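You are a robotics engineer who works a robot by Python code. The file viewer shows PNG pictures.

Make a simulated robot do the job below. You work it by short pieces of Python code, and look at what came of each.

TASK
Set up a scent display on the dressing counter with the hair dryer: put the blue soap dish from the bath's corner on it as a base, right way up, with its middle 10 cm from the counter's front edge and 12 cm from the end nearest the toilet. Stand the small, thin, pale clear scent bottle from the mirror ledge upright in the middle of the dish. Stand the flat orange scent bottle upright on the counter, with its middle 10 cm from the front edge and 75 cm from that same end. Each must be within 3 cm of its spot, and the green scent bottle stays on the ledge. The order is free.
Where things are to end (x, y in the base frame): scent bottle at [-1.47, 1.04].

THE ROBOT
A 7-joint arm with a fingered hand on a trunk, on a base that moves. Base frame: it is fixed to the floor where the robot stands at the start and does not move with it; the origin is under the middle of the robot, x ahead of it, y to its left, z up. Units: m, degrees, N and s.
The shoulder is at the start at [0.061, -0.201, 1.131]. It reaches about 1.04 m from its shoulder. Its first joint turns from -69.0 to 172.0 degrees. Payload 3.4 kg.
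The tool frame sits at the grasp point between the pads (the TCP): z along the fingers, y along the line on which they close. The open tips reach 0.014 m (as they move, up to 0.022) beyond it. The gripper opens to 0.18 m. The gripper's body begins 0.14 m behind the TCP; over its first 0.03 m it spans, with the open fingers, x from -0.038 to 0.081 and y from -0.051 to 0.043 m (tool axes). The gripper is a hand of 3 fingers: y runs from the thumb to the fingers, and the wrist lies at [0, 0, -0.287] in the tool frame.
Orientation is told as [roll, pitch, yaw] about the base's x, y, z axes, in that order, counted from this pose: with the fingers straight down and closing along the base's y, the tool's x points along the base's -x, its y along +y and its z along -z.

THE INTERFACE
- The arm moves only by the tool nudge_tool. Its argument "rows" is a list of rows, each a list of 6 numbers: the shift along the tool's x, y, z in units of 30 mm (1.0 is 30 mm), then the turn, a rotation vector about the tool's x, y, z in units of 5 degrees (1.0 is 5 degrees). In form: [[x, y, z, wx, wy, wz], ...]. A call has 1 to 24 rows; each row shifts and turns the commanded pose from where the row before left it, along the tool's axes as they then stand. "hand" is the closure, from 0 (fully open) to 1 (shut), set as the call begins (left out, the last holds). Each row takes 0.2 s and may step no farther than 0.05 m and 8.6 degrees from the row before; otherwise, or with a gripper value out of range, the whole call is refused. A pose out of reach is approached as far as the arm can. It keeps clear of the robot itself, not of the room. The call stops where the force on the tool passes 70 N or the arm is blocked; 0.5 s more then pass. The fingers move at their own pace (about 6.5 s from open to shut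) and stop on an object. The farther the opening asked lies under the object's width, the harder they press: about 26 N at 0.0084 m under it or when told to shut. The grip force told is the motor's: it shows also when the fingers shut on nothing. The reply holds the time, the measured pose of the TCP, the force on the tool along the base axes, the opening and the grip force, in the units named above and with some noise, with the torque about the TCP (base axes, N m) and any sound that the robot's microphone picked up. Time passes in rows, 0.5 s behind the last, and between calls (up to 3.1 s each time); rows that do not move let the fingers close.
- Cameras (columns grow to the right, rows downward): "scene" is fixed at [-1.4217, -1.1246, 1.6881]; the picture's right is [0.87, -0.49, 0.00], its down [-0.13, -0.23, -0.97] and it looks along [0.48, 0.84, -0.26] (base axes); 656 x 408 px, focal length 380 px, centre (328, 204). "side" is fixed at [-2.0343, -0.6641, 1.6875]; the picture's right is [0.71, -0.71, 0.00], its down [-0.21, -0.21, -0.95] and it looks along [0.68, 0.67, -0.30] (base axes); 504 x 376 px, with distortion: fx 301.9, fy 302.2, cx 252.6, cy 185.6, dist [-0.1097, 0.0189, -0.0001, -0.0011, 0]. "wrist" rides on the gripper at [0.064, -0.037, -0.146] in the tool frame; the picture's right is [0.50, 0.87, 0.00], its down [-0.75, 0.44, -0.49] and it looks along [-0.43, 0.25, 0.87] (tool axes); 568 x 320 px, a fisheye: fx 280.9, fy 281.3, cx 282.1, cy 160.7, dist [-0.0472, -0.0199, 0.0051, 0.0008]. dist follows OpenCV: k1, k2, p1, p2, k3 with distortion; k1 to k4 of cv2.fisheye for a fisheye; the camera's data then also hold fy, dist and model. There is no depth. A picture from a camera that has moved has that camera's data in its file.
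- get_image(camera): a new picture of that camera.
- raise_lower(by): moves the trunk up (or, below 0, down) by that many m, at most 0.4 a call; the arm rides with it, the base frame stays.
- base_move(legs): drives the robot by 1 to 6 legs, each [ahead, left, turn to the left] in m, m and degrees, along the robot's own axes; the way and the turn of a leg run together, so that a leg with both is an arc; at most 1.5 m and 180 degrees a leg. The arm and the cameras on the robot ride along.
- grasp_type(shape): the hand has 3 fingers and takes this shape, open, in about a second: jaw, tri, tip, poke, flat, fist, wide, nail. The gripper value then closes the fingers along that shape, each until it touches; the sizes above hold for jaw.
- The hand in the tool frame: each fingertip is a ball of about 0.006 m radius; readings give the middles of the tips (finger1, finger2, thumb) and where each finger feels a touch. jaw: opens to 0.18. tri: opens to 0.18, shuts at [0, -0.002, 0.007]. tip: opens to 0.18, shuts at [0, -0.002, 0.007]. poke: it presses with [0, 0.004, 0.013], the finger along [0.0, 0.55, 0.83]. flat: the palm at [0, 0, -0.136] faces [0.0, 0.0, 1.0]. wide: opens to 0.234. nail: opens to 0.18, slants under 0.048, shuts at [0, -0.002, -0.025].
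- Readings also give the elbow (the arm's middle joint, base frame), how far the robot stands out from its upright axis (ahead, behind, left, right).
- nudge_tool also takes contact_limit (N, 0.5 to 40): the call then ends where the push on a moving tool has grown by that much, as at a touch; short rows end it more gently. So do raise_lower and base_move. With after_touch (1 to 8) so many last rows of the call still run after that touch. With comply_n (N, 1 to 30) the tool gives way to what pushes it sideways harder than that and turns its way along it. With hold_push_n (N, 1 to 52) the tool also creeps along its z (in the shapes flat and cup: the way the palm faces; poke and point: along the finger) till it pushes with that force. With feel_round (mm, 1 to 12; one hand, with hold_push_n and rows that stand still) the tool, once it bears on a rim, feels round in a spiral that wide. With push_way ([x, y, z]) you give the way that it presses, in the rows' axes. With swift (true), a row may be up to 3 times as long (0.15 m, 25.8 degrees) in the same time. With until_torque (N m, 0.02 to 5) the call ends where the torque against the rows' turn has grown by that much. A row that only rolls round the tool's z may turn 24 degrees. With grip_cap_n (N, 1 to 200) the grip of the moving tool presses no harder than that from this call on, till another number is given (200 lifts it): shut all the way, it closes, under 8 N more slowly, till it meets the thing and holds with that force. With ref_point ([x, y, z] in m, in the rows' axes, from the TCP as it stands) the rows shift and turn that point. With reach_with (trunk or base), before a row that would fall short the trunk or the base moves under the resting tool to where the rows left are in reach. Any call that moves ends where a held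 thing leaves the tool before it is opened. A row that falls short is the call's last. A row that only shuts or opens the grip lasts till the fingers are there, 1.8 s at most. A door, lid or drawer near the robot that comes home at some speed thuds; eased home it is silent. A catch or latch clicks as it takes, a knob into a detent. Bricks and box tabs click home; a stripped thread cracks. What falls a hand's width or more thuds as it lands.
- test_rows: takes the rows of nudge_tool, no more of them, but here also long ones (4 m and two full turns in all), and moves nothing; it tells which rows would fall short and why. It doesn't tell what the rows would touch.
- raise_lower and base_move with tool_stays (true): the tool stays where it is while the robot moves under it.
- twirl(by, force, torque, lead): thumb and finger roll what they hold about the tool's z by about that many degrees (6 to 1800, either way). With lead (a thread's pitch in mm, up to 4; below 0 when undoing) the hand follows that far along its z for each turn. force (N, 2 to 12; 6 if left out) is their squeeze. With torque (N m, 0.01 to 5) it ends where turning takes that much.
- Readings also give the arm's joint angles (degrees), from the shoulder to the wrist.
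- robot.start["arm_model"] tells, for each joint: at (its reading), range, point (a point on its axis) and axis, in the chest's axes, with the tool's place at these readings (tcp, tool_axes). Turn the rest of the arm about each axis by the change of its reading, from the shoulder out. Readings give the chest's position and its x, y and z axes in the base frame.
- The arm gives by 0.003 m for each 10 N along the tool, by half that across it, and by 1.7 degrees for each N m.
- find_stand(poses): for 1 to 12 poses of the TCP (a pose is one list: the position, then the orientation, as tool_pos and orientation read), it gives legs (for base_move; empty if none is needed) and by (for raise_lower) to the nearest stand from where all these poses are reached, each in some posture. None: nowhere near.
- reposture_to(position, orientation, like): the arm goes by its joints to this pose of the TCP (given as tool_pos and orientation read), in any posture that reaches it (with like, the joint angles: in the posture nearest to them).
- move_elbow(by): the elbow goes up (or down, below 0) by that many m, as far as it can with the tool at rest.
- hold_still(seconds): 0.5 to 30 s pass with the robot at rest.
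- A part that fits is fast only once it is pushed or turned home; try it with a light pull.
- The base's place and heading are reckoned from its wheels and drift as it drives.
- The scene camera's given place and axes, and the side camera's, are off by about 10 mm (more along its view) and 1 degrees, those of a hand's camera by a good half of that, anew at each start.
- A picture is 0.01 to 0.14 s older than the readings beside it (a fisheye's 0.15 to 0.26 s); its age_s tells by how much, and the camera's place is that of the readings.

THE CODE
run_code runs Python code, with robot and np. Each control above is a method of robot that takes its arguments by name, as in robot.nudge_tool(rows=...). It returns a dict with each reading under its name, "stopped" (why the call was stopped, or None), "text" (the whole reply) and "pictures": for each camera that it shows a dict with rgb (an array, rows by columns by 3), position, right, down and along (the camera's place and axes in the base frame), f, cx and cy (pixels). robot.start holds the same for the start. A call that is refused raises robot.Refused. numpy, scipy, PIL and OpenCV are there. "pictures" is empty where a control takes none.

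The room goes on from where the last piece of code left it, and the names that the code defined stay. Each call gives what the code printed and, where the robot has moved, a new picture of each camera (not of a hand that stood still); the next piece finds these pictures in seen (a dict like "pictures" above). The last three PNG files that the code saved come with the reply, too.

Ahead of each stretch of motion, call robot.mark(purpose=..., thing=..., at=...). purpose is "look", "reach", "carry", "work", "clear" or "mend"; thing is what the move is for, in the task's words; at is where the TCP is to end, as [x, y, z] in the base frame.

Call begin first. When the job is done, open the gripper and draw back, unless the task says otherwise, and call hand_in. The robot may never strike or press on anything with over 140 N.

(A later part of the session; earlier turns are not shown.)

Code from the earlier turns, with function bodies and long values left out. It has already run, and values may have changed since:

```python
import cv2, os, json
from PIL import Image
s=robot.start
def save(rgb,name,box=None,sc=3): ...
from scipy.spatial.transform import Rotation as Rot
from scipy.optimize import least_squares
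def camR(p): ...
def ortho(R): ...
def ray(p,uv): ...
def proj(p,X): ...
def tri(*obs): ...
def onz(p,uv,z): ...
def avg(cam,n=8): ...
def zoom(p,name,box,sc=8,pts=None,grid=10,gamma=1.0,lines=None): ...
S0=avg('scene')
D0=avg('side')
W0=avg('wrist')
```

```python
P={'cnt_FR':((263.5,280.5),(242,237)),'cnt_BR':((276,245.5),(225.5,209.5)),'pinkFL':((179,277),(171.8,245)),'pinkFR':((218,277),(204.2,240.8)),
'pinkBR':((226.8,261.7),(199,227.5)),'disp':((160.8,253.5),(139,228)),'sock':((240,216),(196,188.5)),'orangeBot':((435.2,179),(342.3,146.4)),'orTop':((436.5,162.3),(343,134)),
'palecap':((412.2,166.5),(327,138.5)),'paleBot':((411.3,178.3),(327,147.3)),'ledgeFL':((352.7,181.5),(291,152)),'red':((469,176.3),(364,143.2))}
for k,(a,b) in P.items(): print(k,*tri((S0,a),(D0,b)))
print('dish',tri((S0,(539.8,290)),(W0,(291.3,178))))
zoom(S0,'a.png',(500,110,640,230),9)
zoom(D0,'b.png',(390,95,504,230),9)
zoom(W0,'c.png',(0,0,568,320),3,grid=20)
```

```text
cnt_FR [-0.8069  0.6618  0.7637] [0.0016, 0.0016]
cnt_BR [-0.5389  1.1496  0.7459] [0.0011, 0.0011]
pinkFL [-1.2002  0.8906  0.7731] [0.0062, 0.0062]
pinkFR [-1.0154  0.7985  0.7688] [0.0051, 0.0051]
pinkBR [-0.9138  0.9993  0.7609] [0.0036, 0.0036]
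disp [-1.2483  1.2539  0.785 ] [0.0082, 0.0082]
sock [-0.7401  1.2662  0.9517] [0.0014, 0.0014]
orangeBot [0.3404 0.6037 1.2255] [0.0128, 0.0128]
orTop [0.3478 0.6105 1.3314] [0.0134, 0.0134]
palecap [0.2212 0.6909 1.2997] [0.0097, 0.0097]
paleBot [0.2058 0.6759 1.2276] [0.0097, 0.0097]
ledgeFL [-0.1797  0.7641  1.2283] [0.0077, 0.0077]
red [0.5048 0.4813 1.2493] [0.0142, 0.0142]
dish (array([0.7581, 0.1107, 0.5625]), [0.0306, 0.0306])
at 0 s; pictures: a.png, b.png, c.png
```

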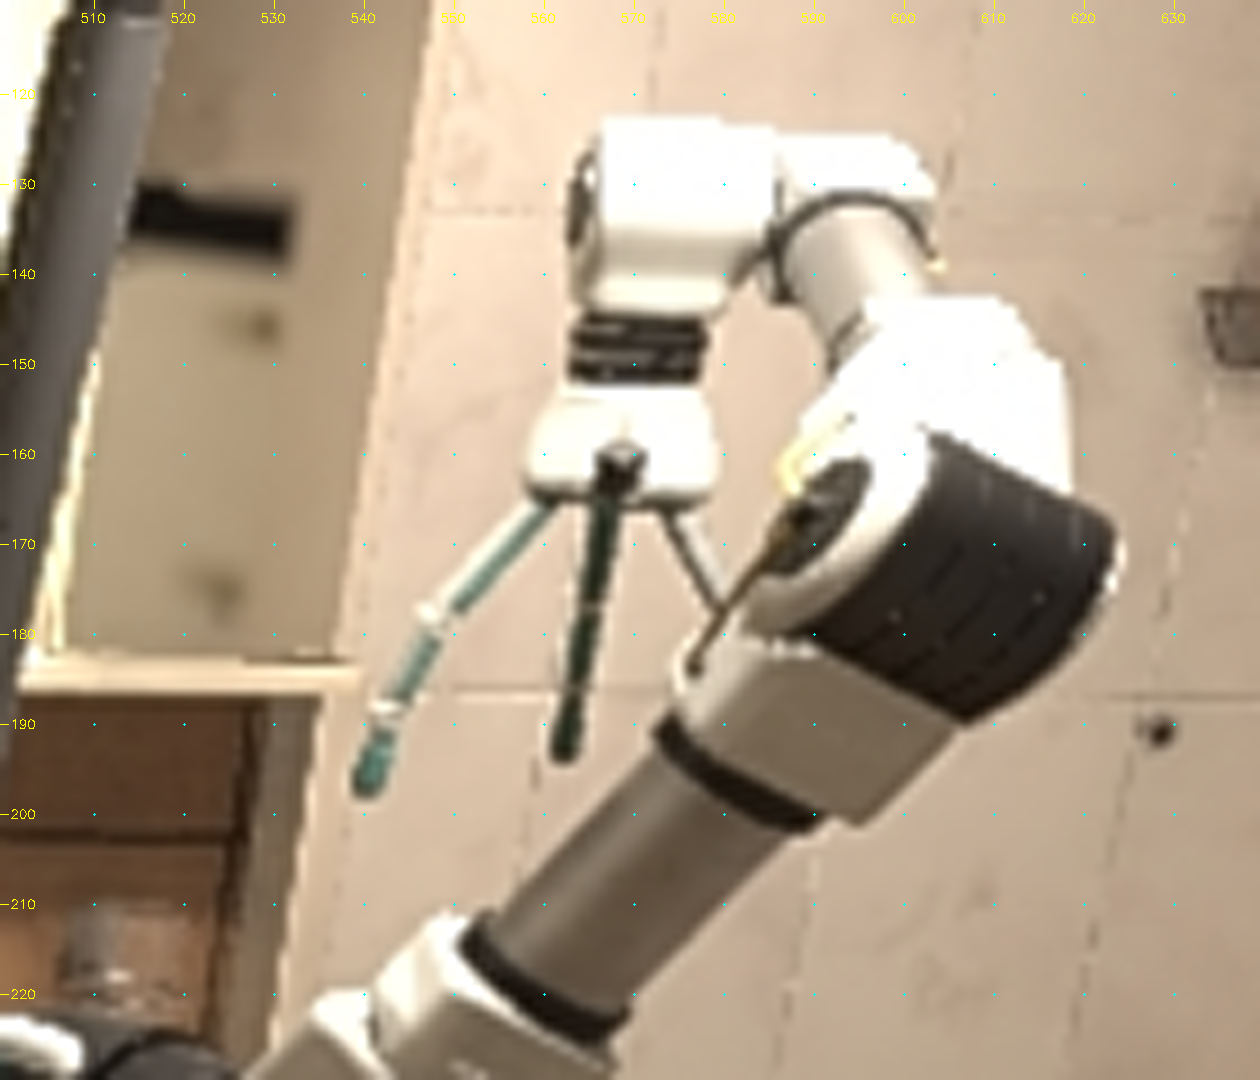

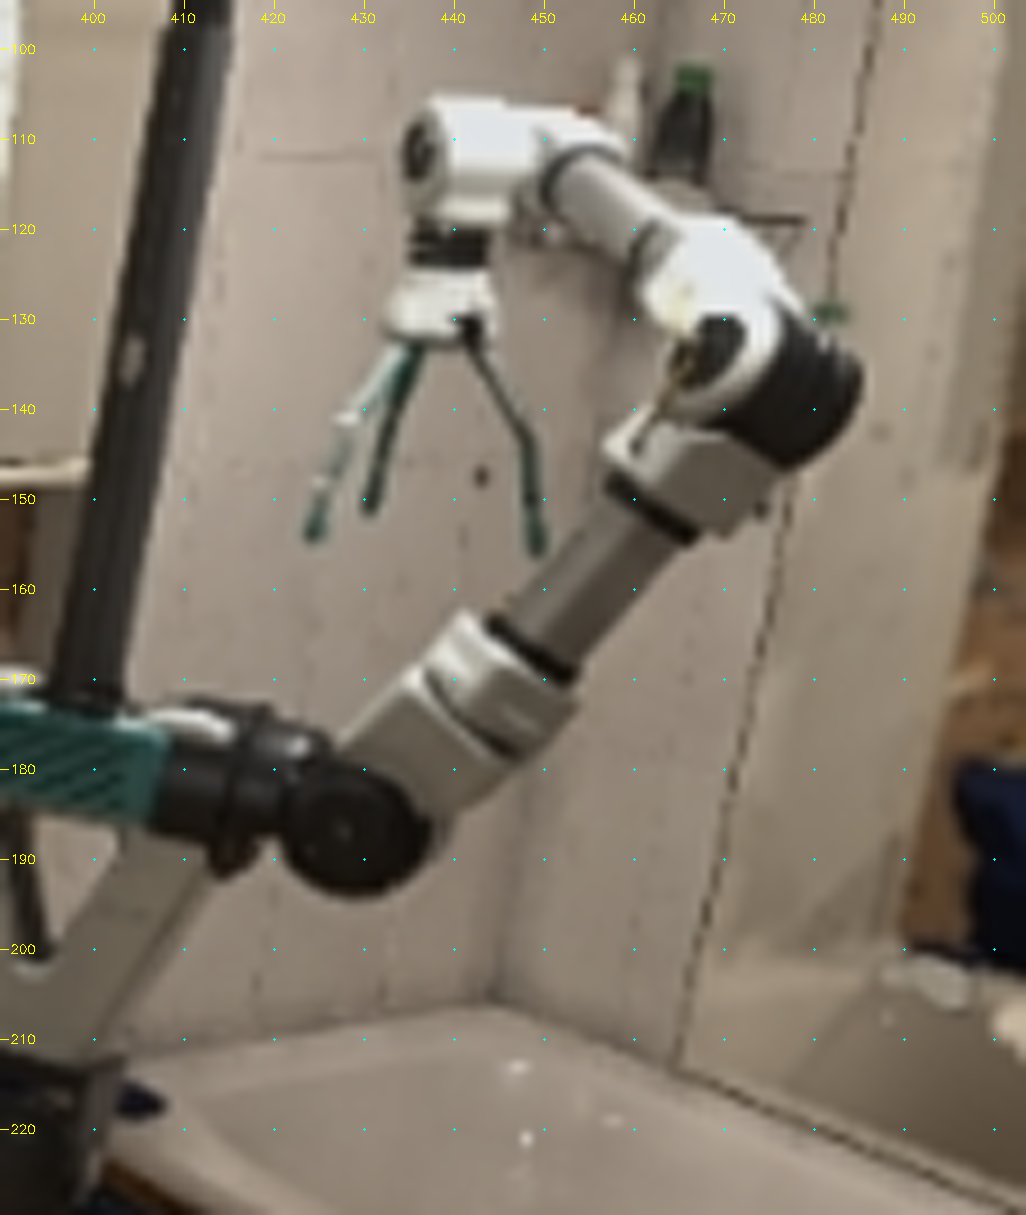

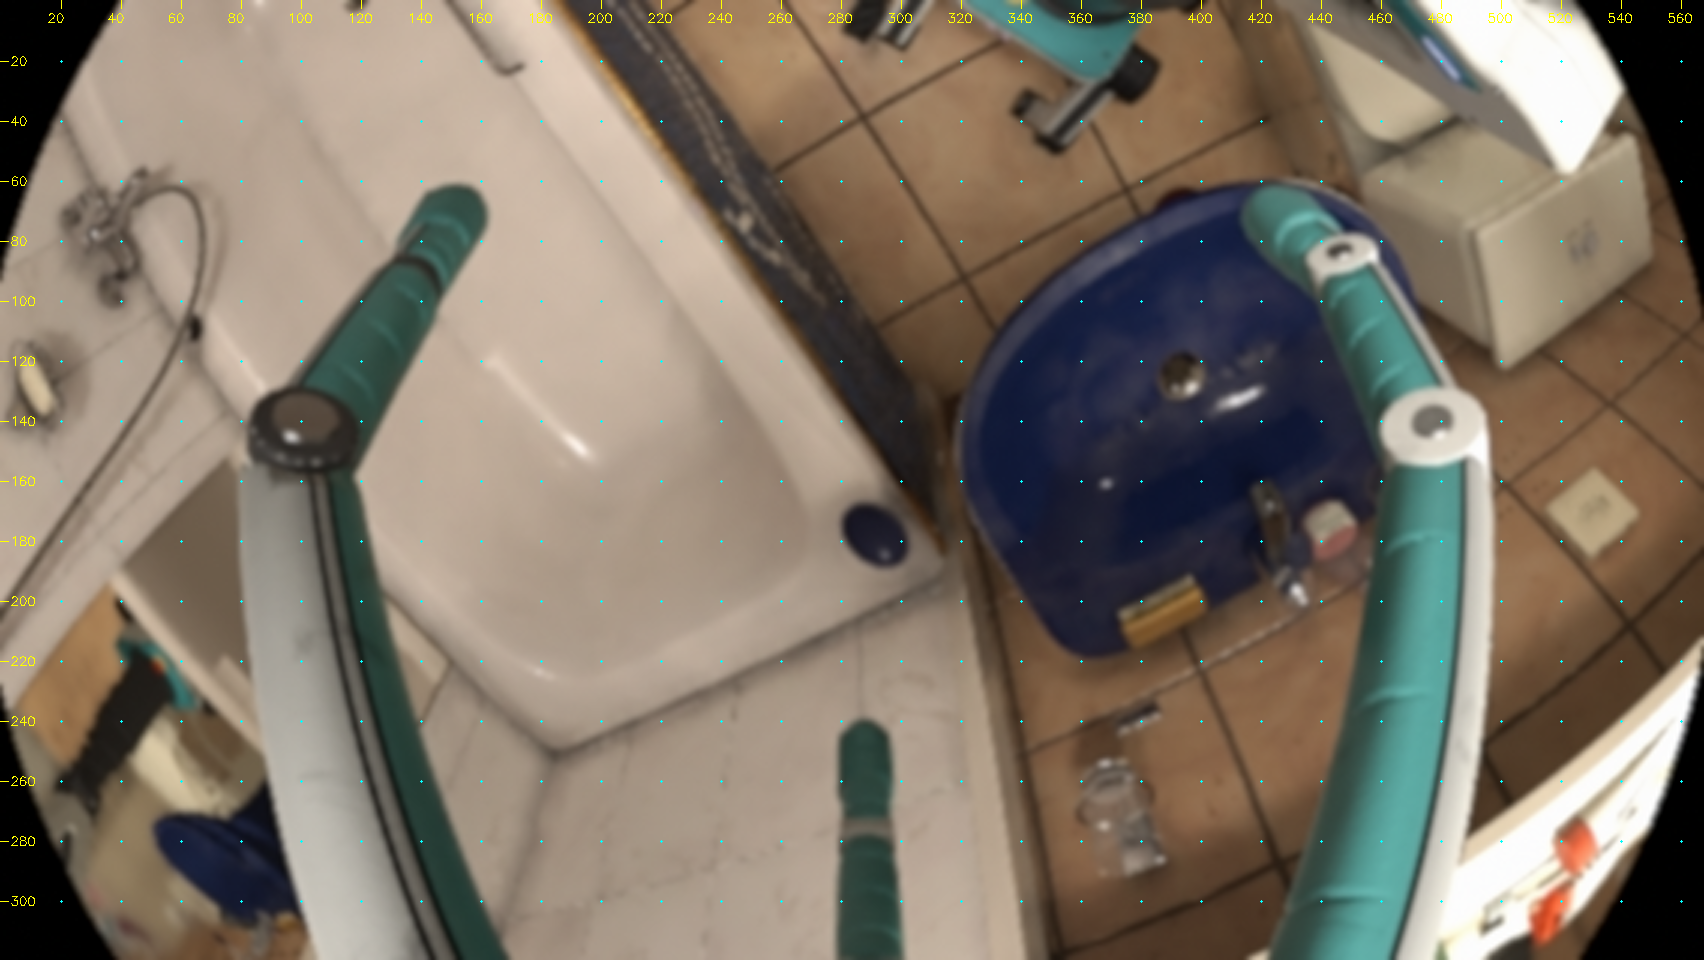

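```python
R0=np.diag([-1.,1,-1])
def ori2R(o): return Rot.from_euler('xyz',o,degrees=True).as_matrix()@R0
def R2ori(R): return Rot.from_matrix(R@R0.T).as_euler('xyz',degrees=True)
def adj(p,d):
    q=dict(p); R=ortho(camR(p)); q['position']=np.array(p['position'])+R@d[:3]
    R=R@Rot.from_rotvec(d[3:]).as_matrix(); q['right'],q['down'],q['along']=R.T; return q
Rt0=ori2R(s['orientation']); tips0=np.array(s['tool_pos'])+np.array(s['fingertips'])@Rt0.T
print(proj(S0,tips0),proj(D0,tips0),proj(W0,tips0),sep='\n')
c3=lambda X,Y:((X+.5)/3-.5,(Y+.5)/3-.5)
# wall corners (i to the right, j downward), i=0: scene x=263, j=0: scene y=237.5
wall={'S':[((0,0),(263,237.4)),((1,0),(295.5,237.7)),((0,-1),(262,199.5)),((-1,-1),(229,199.2)),((-3,-1),(162.7,198.6)),((1,1),(296,274)),((3,-1),c3(1084,604)),((4,-1),c3(1184,605)),((5,-1),c3(1282,606)),((3,0),c3(1083,716)),((1,2),c3(889,928)),((8,-1),(525.5,202.8))],
'D':[((0,0),(215,204)),((1,0),(241,201)),((2,0),(266,198.7)),((-1,0),(187.5,207)),((-2,0),(159.5,210)),((-3,-1),(127,179)),((-4,-1),(95.7,182)),((3,-1),c3(871,501)),((4,-1),c3(937,494)),((3,0),c3(868,587))]}
for (ij,uv) in wall['S'][:2]:
    print(tri((S0,uv),(D0,dict(wall['D'])[ij])))
for uv in [c3(866,117),c3(965,279),c3(1128,186)]: print('Wfloor',onz(W0,uv,0))
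for uv in [c3(884,990),c3(751,1025),c3(959,1099),c3(1203,993),c3(1085,1044),c3(1002,962),c3(833,906),c3(608,1054),c3(457,1088)]: print('Dfloor',onz(D0,uv,0))
for uv in [c3(1003,1130),c3(846,1128)]: print('Sfloor',onz(S0,uv,0))
```

```text
[[531.5833 189.4693]
 [552.7698 185.651 ]
 [574.0288 193.6463]]
[[424.5533 153.3599]
 [430.9527 150.3845]
 [449.1695 154.8626]]
[[419.813   74.4824]
 [279.8301 252.963 ]
 [139.4776  74.2894]]
(array([-0.6132,  1.1926,  0.8036]), [0.0008, 0.0008])
(array([-0.4224,  1.0838,  0.8051]), [0.004, 0.004])
Wfloor [ 0.3466 -0.0952  0.    ]
Wfloor [0.5081 0.2041 0.    ]
Wfloor [0.1979 0.3602 0.    ]
Dfloor [-0.5543  0.3714  0.    ]
Dfloor [-0.8674  0.5274  0.    ]
Dfloor [-0.702   0.0488  0.    ]
Dfloor [-0.019 -0.232  0.   ]
Dfloor [-0.3711 -0.0828  0.    ]
Dfloor [-0.2634  0.2083  0.    ]
Dfloor [-0.3969  0.6754  0.    ]
Dfloor [-1.1641  0.6947  0.    ]
Dfloor [-1.4672  0.8454  0.    ]
Sfloor [-0.3802  0.6365  0.    ]
Sfloor [-0.6675  0.8063  0.    ]
at 0 s; pictures: none, as the robot has not moved
```

```python
zoom(W0,'a.png',(120,50,180,100),14,grid=5)
zoom(W0,'b.png',(400,50,460,100),14,grid=5)
zoom(W0,'c.png',(260,230,320,280),14,grid=5)
ims=[np.array(Image.open(n)) for n in('a.png','b.png','c.png')]
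for n in('a.png','b.png','c.png'): os.remove(n)
Image.fromarray(cv2.resize(np.hstack(ims),None,fx=.75,fy=.75,interpolation=cv2.INTER_AREA)).save('tips.png')
```

```text
at 0 s; pictures: tips.png
```

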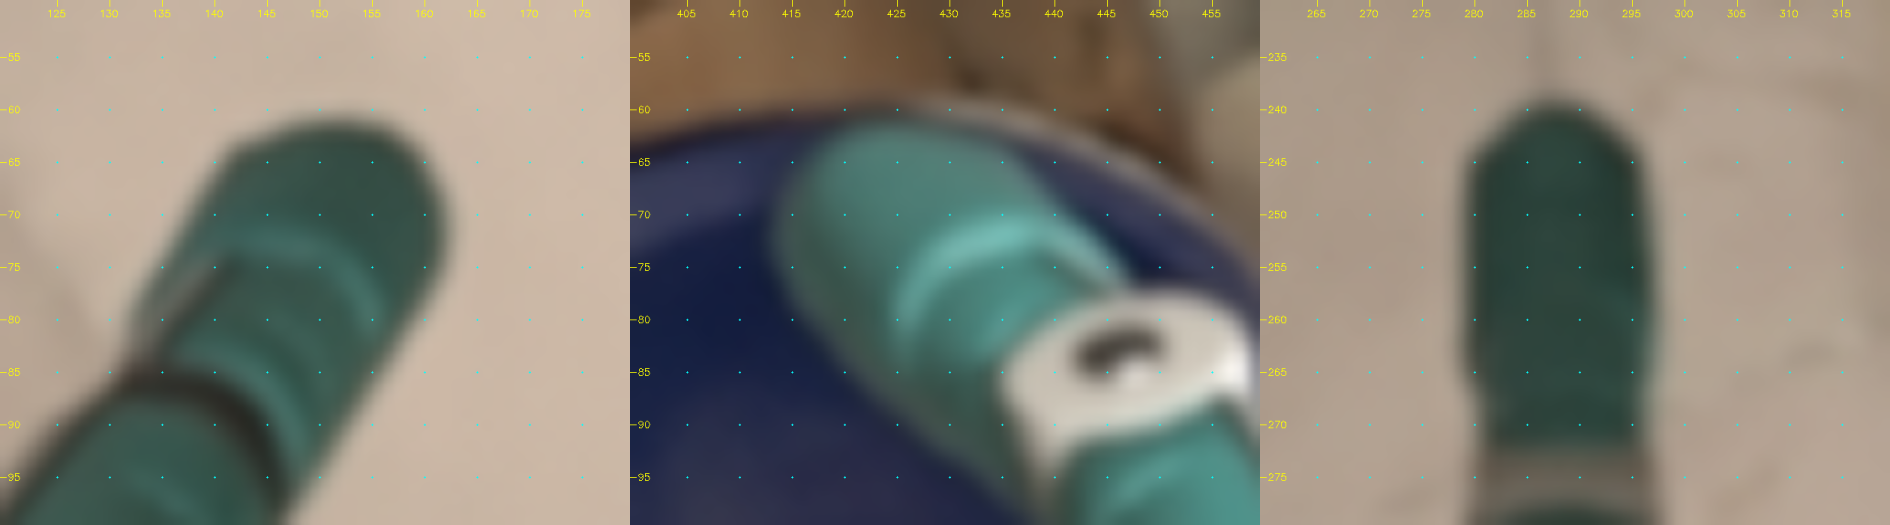

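```python
from scipy.ndimage import map_coordinates, gaussian_filter
# g: yaw, wall v, wall u0, wall z0, tw, th, floor u0, floor v0, fs
def RZ(a): return Rot.from_euler('z',a).as_matrix()
def wallP(g,i,j): return RZ(g[0])@np.array([g[2]+i*g[4],g[1],g[3]-j*g[5]])
def floorP(g,i,j): return RZ(g[0])@np.array([g[6]+i*g[8],g[7]+j*g[9],0])
yaw=np.radians(-28); a=RZ(-yaw)@np.array([-0.6132,1.1926,0.8036]); b=RZ(-yaw)@np.array([-0.5543,0.3714,0])
g0=np.array([yaw,a[1],a[0],a[2],.2,.25,b[0],b[1],.343,.343])
flo={'W':[c3(866,117),c3(965,279),c3(1128,186)],'D':[c3(884,990),c3(751,1025),c3(959,1099),c3(1203,993),c3(1085,1044),c3(1002,962),c3(833,906),c3(608,1054),c3(457,1088)],'S':[c3(1003,1130),c3(846,1128)]}
cams0={'S':S0,'D':D0,'W':W0}
floor={c:[(tuple(np.round(((RZ(-yaw)@onz(cams0[c],uv,0))-b)[:2]/.343)),uv) for uv in L] for c,L in flo.items()}
known=[('S',tips0[0],(540.2,197)),('S',tips0[1],(562.2,193)),('D',tips0[0],(424.3,154)),('D',tips0[1],(430.6,151)),('D',tips0[2],(449.2,155.5))]
knownW=[(tips0[0],(424,72)),(tips0[1],(287.7,247)),(tips0[2],(151.5,71.5))]
pairs=[[('S',a),('D',b)] for a,b in P.values()]+[[('S',(539.8,290)),('W',(291.3,178))],[('S',c3(1251,669)),('D',c3(984,540)),('W',c3(1594,513))],[('S',c3(1120,801)),('D',c3(907,649)),('W',c3(1582,243))]]
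lineobs=[]
def unpack(x): return {'S':adj(S0,x[:6]),'D':adj(D0,x[6:12]),'W':adj(W0,x[12:18])},x[18:28]
def res(x,manual=1.0):
    C,g=unpack(x); r=[]
    sg=np.r_[.007,.007,.015,[np.radians(.8)]*3]
    r+=list(x[:6]/sg)+list(x[6:12]/sg)+list(x[12:18]/(sg*.6))
    for c in wall:
        for ij,uv in wall[c]: r+=list((proj(C[c],wallP(g,*ij))-uv)/.6*manual)
    for c in floor:
        for ij,uv in floor[c]: r+=list((proj(C[c],floorP(g,*ij))-uv)/.7*manual)
    for c,X,uv in known: r+=list((proj(C[c],X)-uv)/.6)
    for X,uv in knownW: r+=list((proj(C['W'],X)-uv)/1.5)
    for ob in pairs:
        X,_=tri(*[(C[c],uv) for c,uv in ob])
        for c,uv in ob: r+=list((proj(C[c],X)-uv)/.6)
    for c,fn,A,B,UV in lineobs:
        a=proj(C[c],np.array([fn(g,*q) for q in A])); b=proj(C[c],np.array([fn(g,*q) for q in B]))
        t=b-a; t/=np.linalg.norm(t,axis=1)[:,None]; d=UV-a
        r+=list((d[:,0]*t[:,1]-d[:,1]*t[:,0])/.4)
    return np.array(r)
sol=least_squares(res,np.r_[np.zeros(18),g0],loss='soft_l1',x_scale=.01); x=sol.x
print(sol.cost,x[:18].reshape(3,6),x[18:],np.degrees(x[18]))
def findlines(pic,g,fn,irange,jrange,w=3,thr=.12):
    G=pic['rgb'].astype(float); gr=G.mean(2); A=[];B=[];UV=[]
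    cand=[((i,j+f),(i,j+f+.05)) for i in irange for j in jrange for f in(.25,.5,.75)]+[((i+f,j),(i+f+.05,j)) for i in irange for j in jrange for f in(.25,.5,.75)]
    for qa,qb in cand:
        Xa=fn(g,*qa)
        if (Xa-pic['position'])@pic['along']<.1: continue
        if np.degrees(np.arccos((Xa-pic['position'])@pic['along']/np.linalg.norm(Xa-pic['position'])))>58: continue
        a=proj(pic,Xa); b=proj(pic,fn(g,*qb)); t=(b-a)/np.linalg.norm(b-a); n=np.array([-t[1],t[0]])
        if not(8<a[0]<gr.shape[1]-8 and 8<a[1]<gr.shape[0]-8): continue
        ss=np.arange(-w-2,w+2.01,.25); tt=np.arange(-3,3.1,.5)
        pts=a+ss[:,None,None]*n+tt[None,:,None]*t
        pr=map_coordinates(gr,[pts[...,1],pts[...,0]],order=1).mean(1)
        k=8+np.argmin(pr[8:-8]); l,rr=pr[k-8],pr[k+8]
        col=G[int(a[1]),int(a[0])]
        if min(l,rr)-pr[k]<thr*min(l,rr) or abs(l-rr)>.12*l or col[0]<1.3*col[2]: continue
        wgt=np.clip(np.linspace(l,rr,17)-pr[k-8:k+9],0,None)**2; o=(wgt*ss[k-8:k+9]).sum()/wgt.sum()
        A.append(qa);B.append(qb);UV.append(a+o*n)
    return A,B,np.array(UV)
C,g=unpack(x); lineobs=[]
for c in 'SDW':
    for fn,ir,jr in((wallP,range(-8,9),range(-2,4)),(floorP,range(-5,5),range(-5,3))):
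        A,B,UV=findlines(C[c],g,fn,ir,jr,w=2); print(c,fn.__name__,len(A))
        if len(A)>1: lineobs.append((c,fn,A,B,UV))
sol=least_squares(lambda x:res(x,.3),x,loss='cauchy',f_scale=1.5,x_scale=.01); x=sol.x
print(sol.cost,len(sol.fun),x[:18].reshape(3,6),x[18:],np.degrees(x[18]))
print(np.sqrt(np.diag(np.linalg.inv(sol.jac.T@sol.jac))))
C,g=unpack(x); xc=x.copy()
for c,X,uv in known: print(c,proj(C[c],X)-uv)
for X,uv in knownW: print(proj(C['W'],X)-uv)
room=lambda X:np.asarray(X)@RZ(g[0]); base=lambda U:np.asarray(U)@RZ(g[0]).T
for k,ob in zip(list(P)+['dish','switch','flush'],pairs):
    X,e=tri(*[(C[c],uv) for c,uv in ob]); print(k,X,room(X),e)
print(room([-1.47,1.04,0]))
```

```text
38.1085460136921 [[ 0.0006  0.0011 -0.0115  0.0087 -0.0205 -0.02  ]
 [-0.0024  0.0009  0.0009  0.0027  0.0014  0.0006]
 [-0.0044  0.0015 -0.0049 -0.0093 -0.0083  0.0024]] [-0.4821  0.6265 -1.1199  0.8655  0.2058  0.2505 -0.6585  0.0773  0.3444  0.3439] -27.624675017708025
S wallP 180
S floorP 16
D wallP 146
D floorP 57
W wallP 29
W floorP 20
94.71092725469718 622 [[ 0.0031  0.003   0.0014  0.0117 -0.0186 -0.0186]
 [-0.0017  0.0001  0.0132  0.0053  0.0037  0.0038]
 [-0.0052  0.0006 -0.0047 -0.0142 -0.0041  0.0033]] [-0.4905  0.6256 -1.1176  0.871   0.2049  0.2502 -0.6562  0.0878  0.3428  0.3436] -28.10208024732138
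[0.0046 0.0031 0.0045 0.0014 0.0025 0.0008 0.0052 0.0032 0.0051 0.0016 0.0024 0.001  0.0008 0.0008 0.0012 0.0026 0.002  0.0025 0.0026 0.0018 0.0025 0.0016
 0.0003 0.0004 0.0022 0.0035 0.0004 0.0008]
S [0.1813 0.0006]
S [-0.1031  0.5569]
D [-0.0384  0.1039]
D [-0.0134  0.1043]
D [-0.2499  0.0076]
[0.3194 0.5813]
[-0.0133 -0.445 ]
[-0.824  -0.0851]
cnt_FR [-0.8527  0.6052  0.8145] [-1.0373  0.1321  0.8145] [0.0019, 0.0019]
cnt_BR [-0.6222  1.0361  0.8187] [-1.0369  0.6209  0.8187] [0.0005, 0.0005]
pinkFL [-1.2347  0.8085  0.827 ] [-1.4699  0.1316  0.827 ] [0.0, 0.0]
pinkFR [-1.0561  0.728   0.8215] [-1.2745  0.1447  0.8215] [0.0016, 0.0016]
pinkBR [-0.967   0.9057  0.8224] [-1.2797  0.3434  0.8224] [0.0009, 0.0009]
disp [-1.2903  1.1219  0.8522] [-1.6667  0.3819  0.8522] [0.0006, 0.0006]
sock [-0.8201  1.1293  1.0148] [-1.2554  0.6099  1.0148] [0.001, 0.001]
orangeBot [0.1914 0.5204 1.2761] [-0.0763  0.5492  1.2761] [0.0002, 0.0002]
orTop [0.1934 0.5234 1.3754] [-0.076   0.5528  1.3754] [0.0003, 0.0003]
palecap [0.0775 0.5994 1.3446] [-0.2139  0.5653  1.3446] [0.0019, 0.0019]
paleBot [0.0674 0.5884 1.2766] [-0.2177  0.5508  1.2766] [0.0018, 0.0018]
ledgeFL [-0.2853  0.6764  1.272 ] [-0.5703  0.4623  1.272 ] [0.0, 0.0]
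red [0.3406 0.4044 1.3001] [0.1099 0.5171 1.3001] [0.0006, 0.0006]
dish [0.7391 0.1217 0.6123] [0.5947 0.4555 0.6123] [0.0004, 0.0004]
switch [0.1598 0.6166 0.9843] [-0.1495  0.6192  0.9843] [0.001, 0.0014, 0.0024]
flush [-0.1291  0.6588  0.724 ] [-0.4242  0.5203  0.724 ] [0.0012, 0.0018, 0.003]
[-1.7866  0.225   0.    ]
at 0 s; pictures: none, as the robot has not moved
```

```python
Sc,Dc,Wc=C['S'],C['D'],C['W']
def fixS(p): return adj(p,xc[:6])
def fixD(p): return adj(p,xc[6:12])
def fixW(p): return adj(p,xc[12:18])
def plan(pic,z,ur,vr,res=.005,step=.2):
    us=np.arange(ur[0],ur[1],res); vs=np.arange(vr[1],vr[0],-res)
    U,V=np.meshgrid(us,vs); X=base(np.stack([U.ravel(),V.ravel(),np.full(U.size,z)],1))
    uv=proj(pic,X); d=X-pic['position']; bad=(d@pic['along'])/np.linalg.norm(d,axis=1)<(.35 if pic.get('model')=='fisheye' else .6); uv[bad]=-10
    im=cv2.remap(pic['rgb'],uv[:,0].reshape(U.shape).astype('f'),uv[:,1].reshape(U.shape).astype('f'),cv2.INTER_CUBIC)
    for u in np.arange(np.ceil(ur[0]/step)*step,ur[1],step):
        a=int(round((u-ur[0])/res)); cv2.putText(im,'%.2f'%u,(a-18,14),0,.4,(255,255,0),1)
        for v in np.arange(np.ceil(vr[0]/step)*step,vr[1],step):
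            b=int(round((vr[1]-v)/res)); cv2.circle(im,(a,b),2,(0,255,255),-1); cv2.putText(im,'%.2f'%v,(2,b+4),0,.4,(255,255,0),1)
    return im
Image.fromarray(np.hstack([plan(Dc,0,(-2.4,1.2),(-1.4,.8),.004),plan(Wc,0,(-1,1.2),(-1.4,.8),.004)])).save('a.png')
zoom(Dc,'b.png',(260,180,504,376),6)
zoom(Sc,'c.png',(320,230,600,408),6)
```

```text
at 0 s; pictures: a.png, b.png, c.png
```

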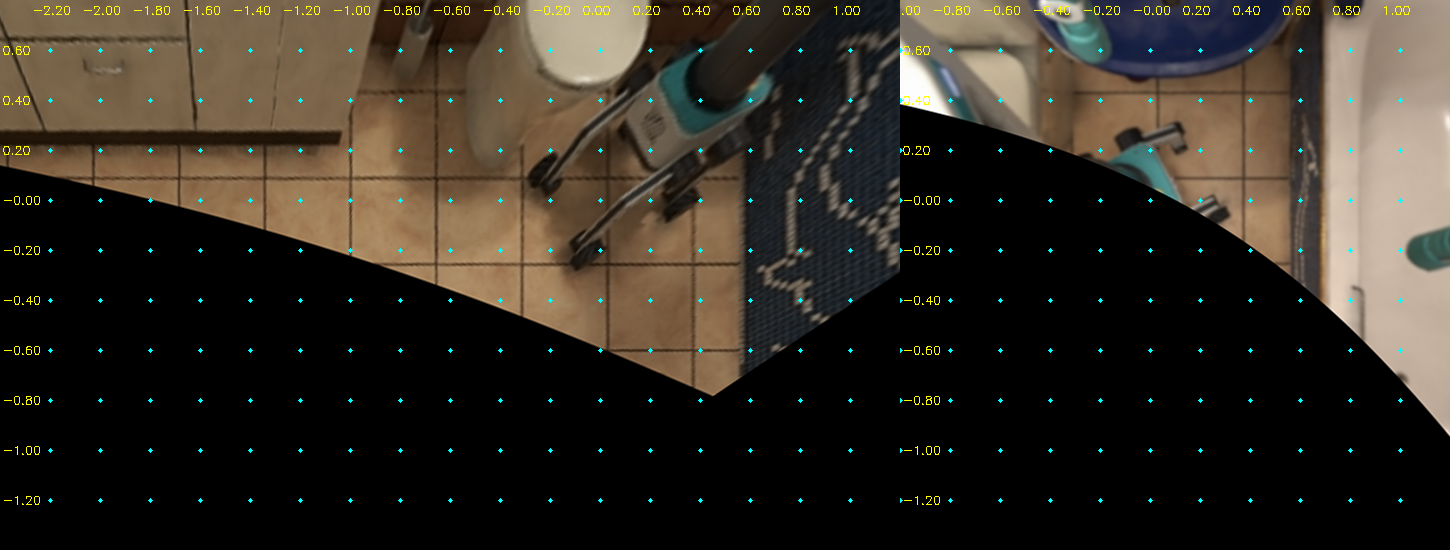

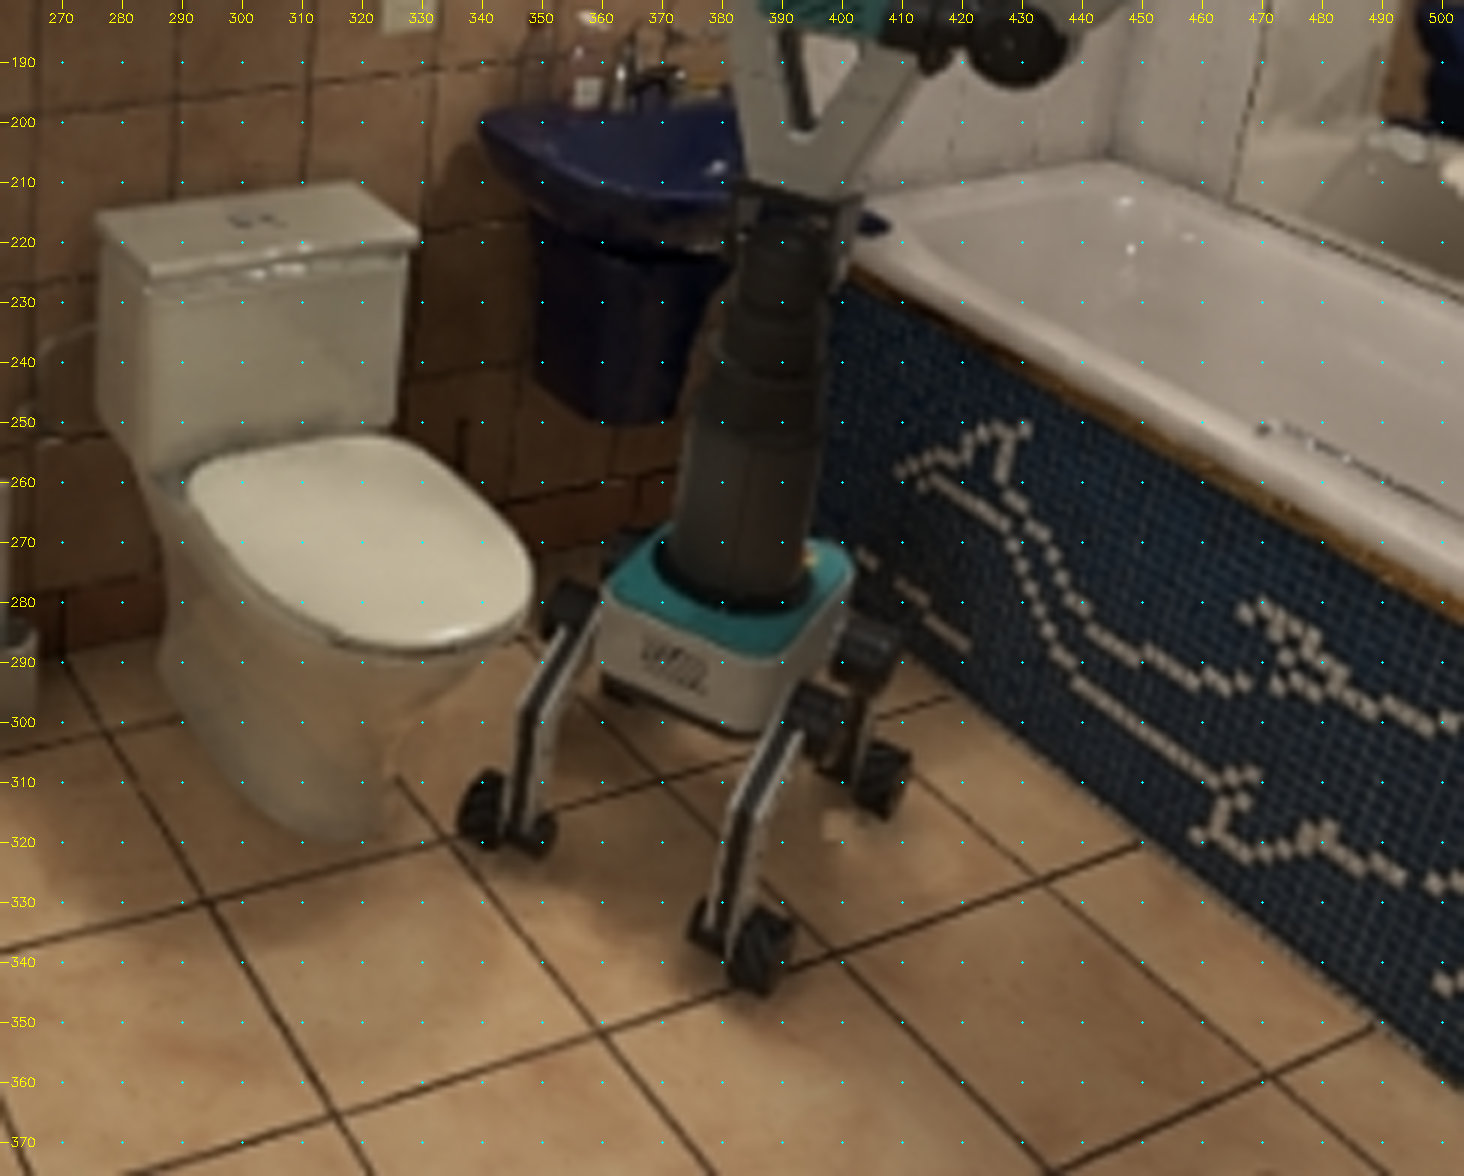

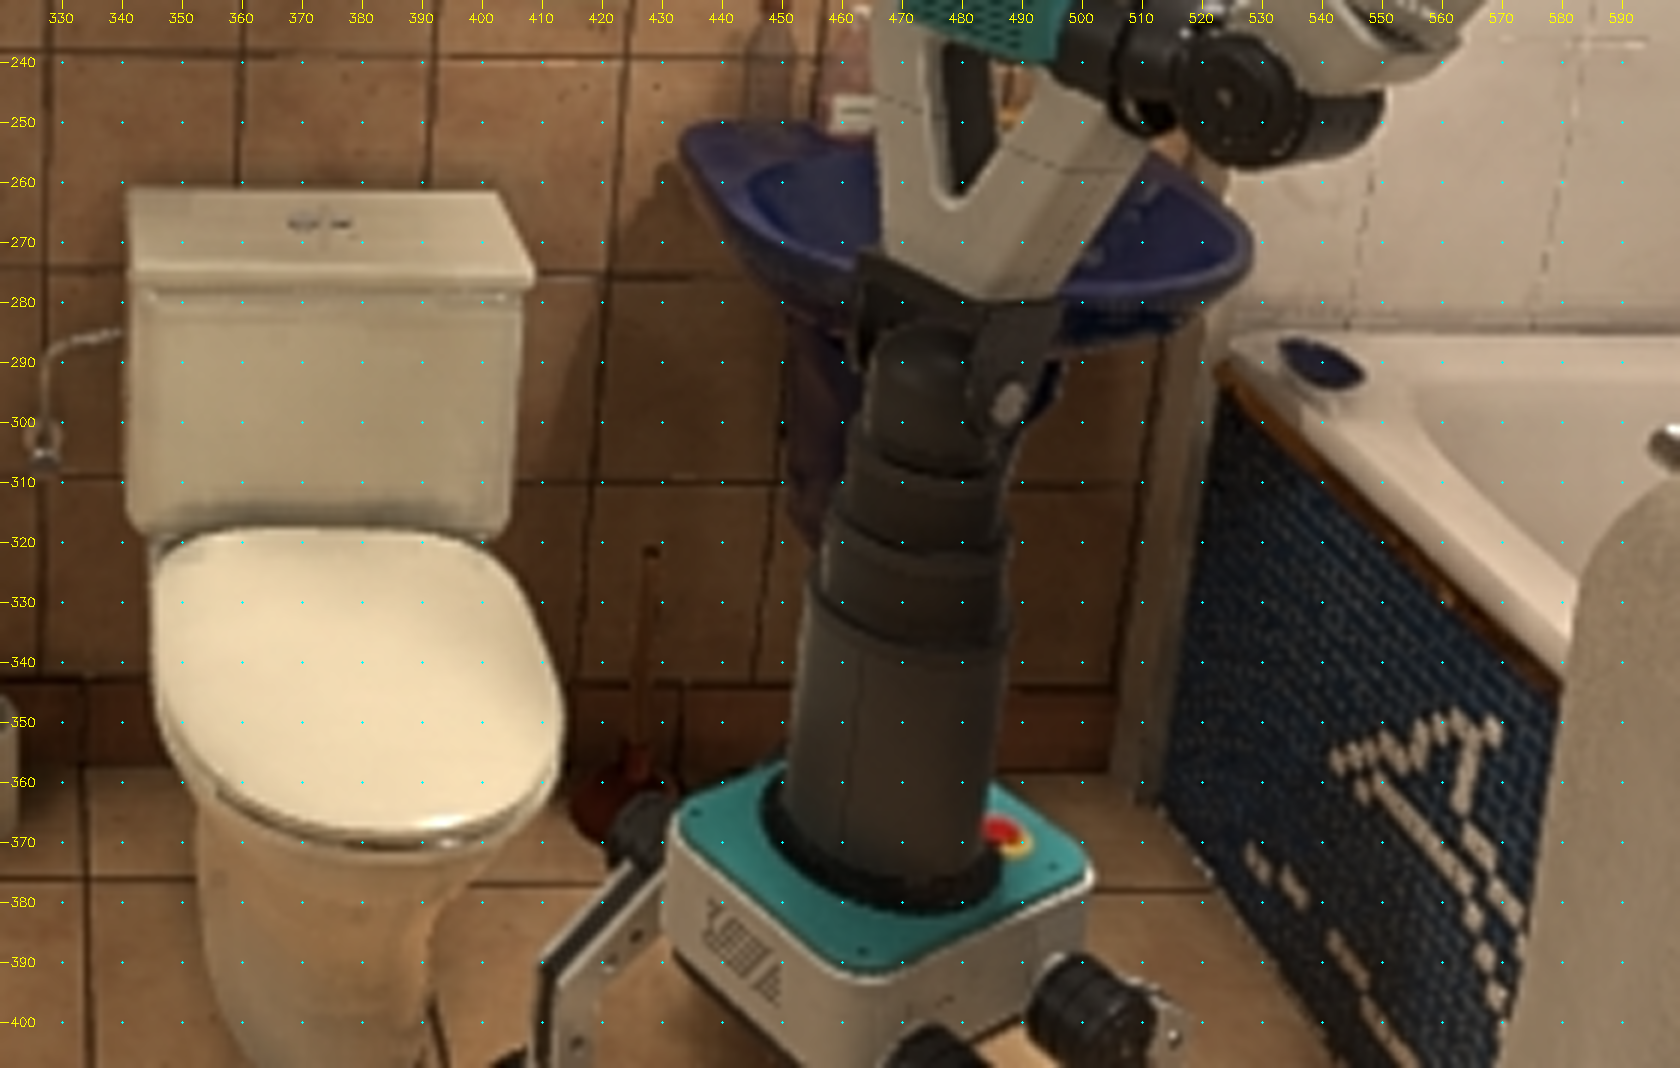

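```python
Image.fromarray(np.vstack([np.hstack([plan(p,.42,(-.9,.1),(-.3,.7),.002,.1) for p in(Sc,Dc,Wc)]),np.hstack([plan(p,.80,(-.2,.8),(-.2,.8),.002,.1) for p in(Sc,Dc,Wc)])])).save('a.png')
Image.fromarray(np.hstack([plan(p,.613,(.4,.8),(.25,.65),.0006,.05) for p in(Sc,Wc)])).save('b.png')
Image.fromarray(np.vstack([plan(p,.82,(-2.4,-.9),(.05,.65),.0012,.1) for p in(Sc,Dc)])).save('c.png')
for n,a,b in[('headtop',c3(1600,103),c3(1272,146)),('neck',c3(1552,245),c3(1244,240)),('mastbot',c3(1468,655),c3(1198,515)),('cabTL',c3(1070,185),c3(884,178)),('shelfFRb',c3(811,526),c3(682,456)),('shelfFRt',c3(808,355),c3(682,314)),('wallcabFRb',c3(497,527),c3(420,476)),('ledgeFR',(539.5,184.5),(399.5,146))]:
    X,e=tri((Sc,a),(Dc,b)); print(n,X,room(X),e)
def onv(p,uv,v):
    o,d=ray(p,uv); o=room(o); d=room(d); return o+d*(v-o[1])/d[1]
print('ceil',onv(Sc,c3(1000,47),.6256),onv(Dc,c3(800,70),.6256))
print('niche',onv(Sc,(386,181),.475),onv(Sc,(506,182),.475),onv(Dc,(313,150),.475),onv(Dc,(386.5,145),.475))
o,d=ray(Dc,c3(1430,60)); print('lamp',[room(onz(Dc,c3(1430,55),z)) for z in(2.2,2.25)])
```

```text
headtop [ 0.1038 -0.0475  1.9797] [0.1139 0.007  1.9797] [0.0012, 0.0012]
neck [ 0.0876 -0.0145  1.7927] [0.0841 0.0285 1.7927] [0.0053, 0.0053]
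mastbot [ 0.0325 -0.0033  1.1941] [0.0302 0.0124 1.1941] [0.0024, 0.0024]
cabTL [-0.293   0.6639  1.9142] [-0.5712  0.4476  1.9142] [0.0002, 0.0002]
shelfFRb [-0.6934  0.9152  1.2992] [-1.0428  0.4807  1.2992] [0.001, 0.001]
shelfFRt [-0.6962  0.9     1.6175] [-1.0381  0.466   1.6175] [0.001, 0.001]
wallcabFRb [-1.2258  1.1334  1.302 ] [-1.6152  0.4224  1.302 ] [0.0006, 0.0006]
ledgeFR [0.7999 0.2639 1.2404] [0.5813 0.6095 1.2404] [0.0011, 0.0011]
ceil [-0.6948  0.6256  2.1709] [-0.7098  0.6256  2.1699]
niche [-0.3789  0.475   1.2748] [0.3097 0.475  1.2778] [-0.3833  0.475   1.2748] [0.3089 0.475  1.2835]
lamp [array([ 0.511 , -0.0353,  2.2   ]), array([0.7037, 0.1096, 2.25  ])]
at 0 s; pictures: a.png, b.png, c.png
```

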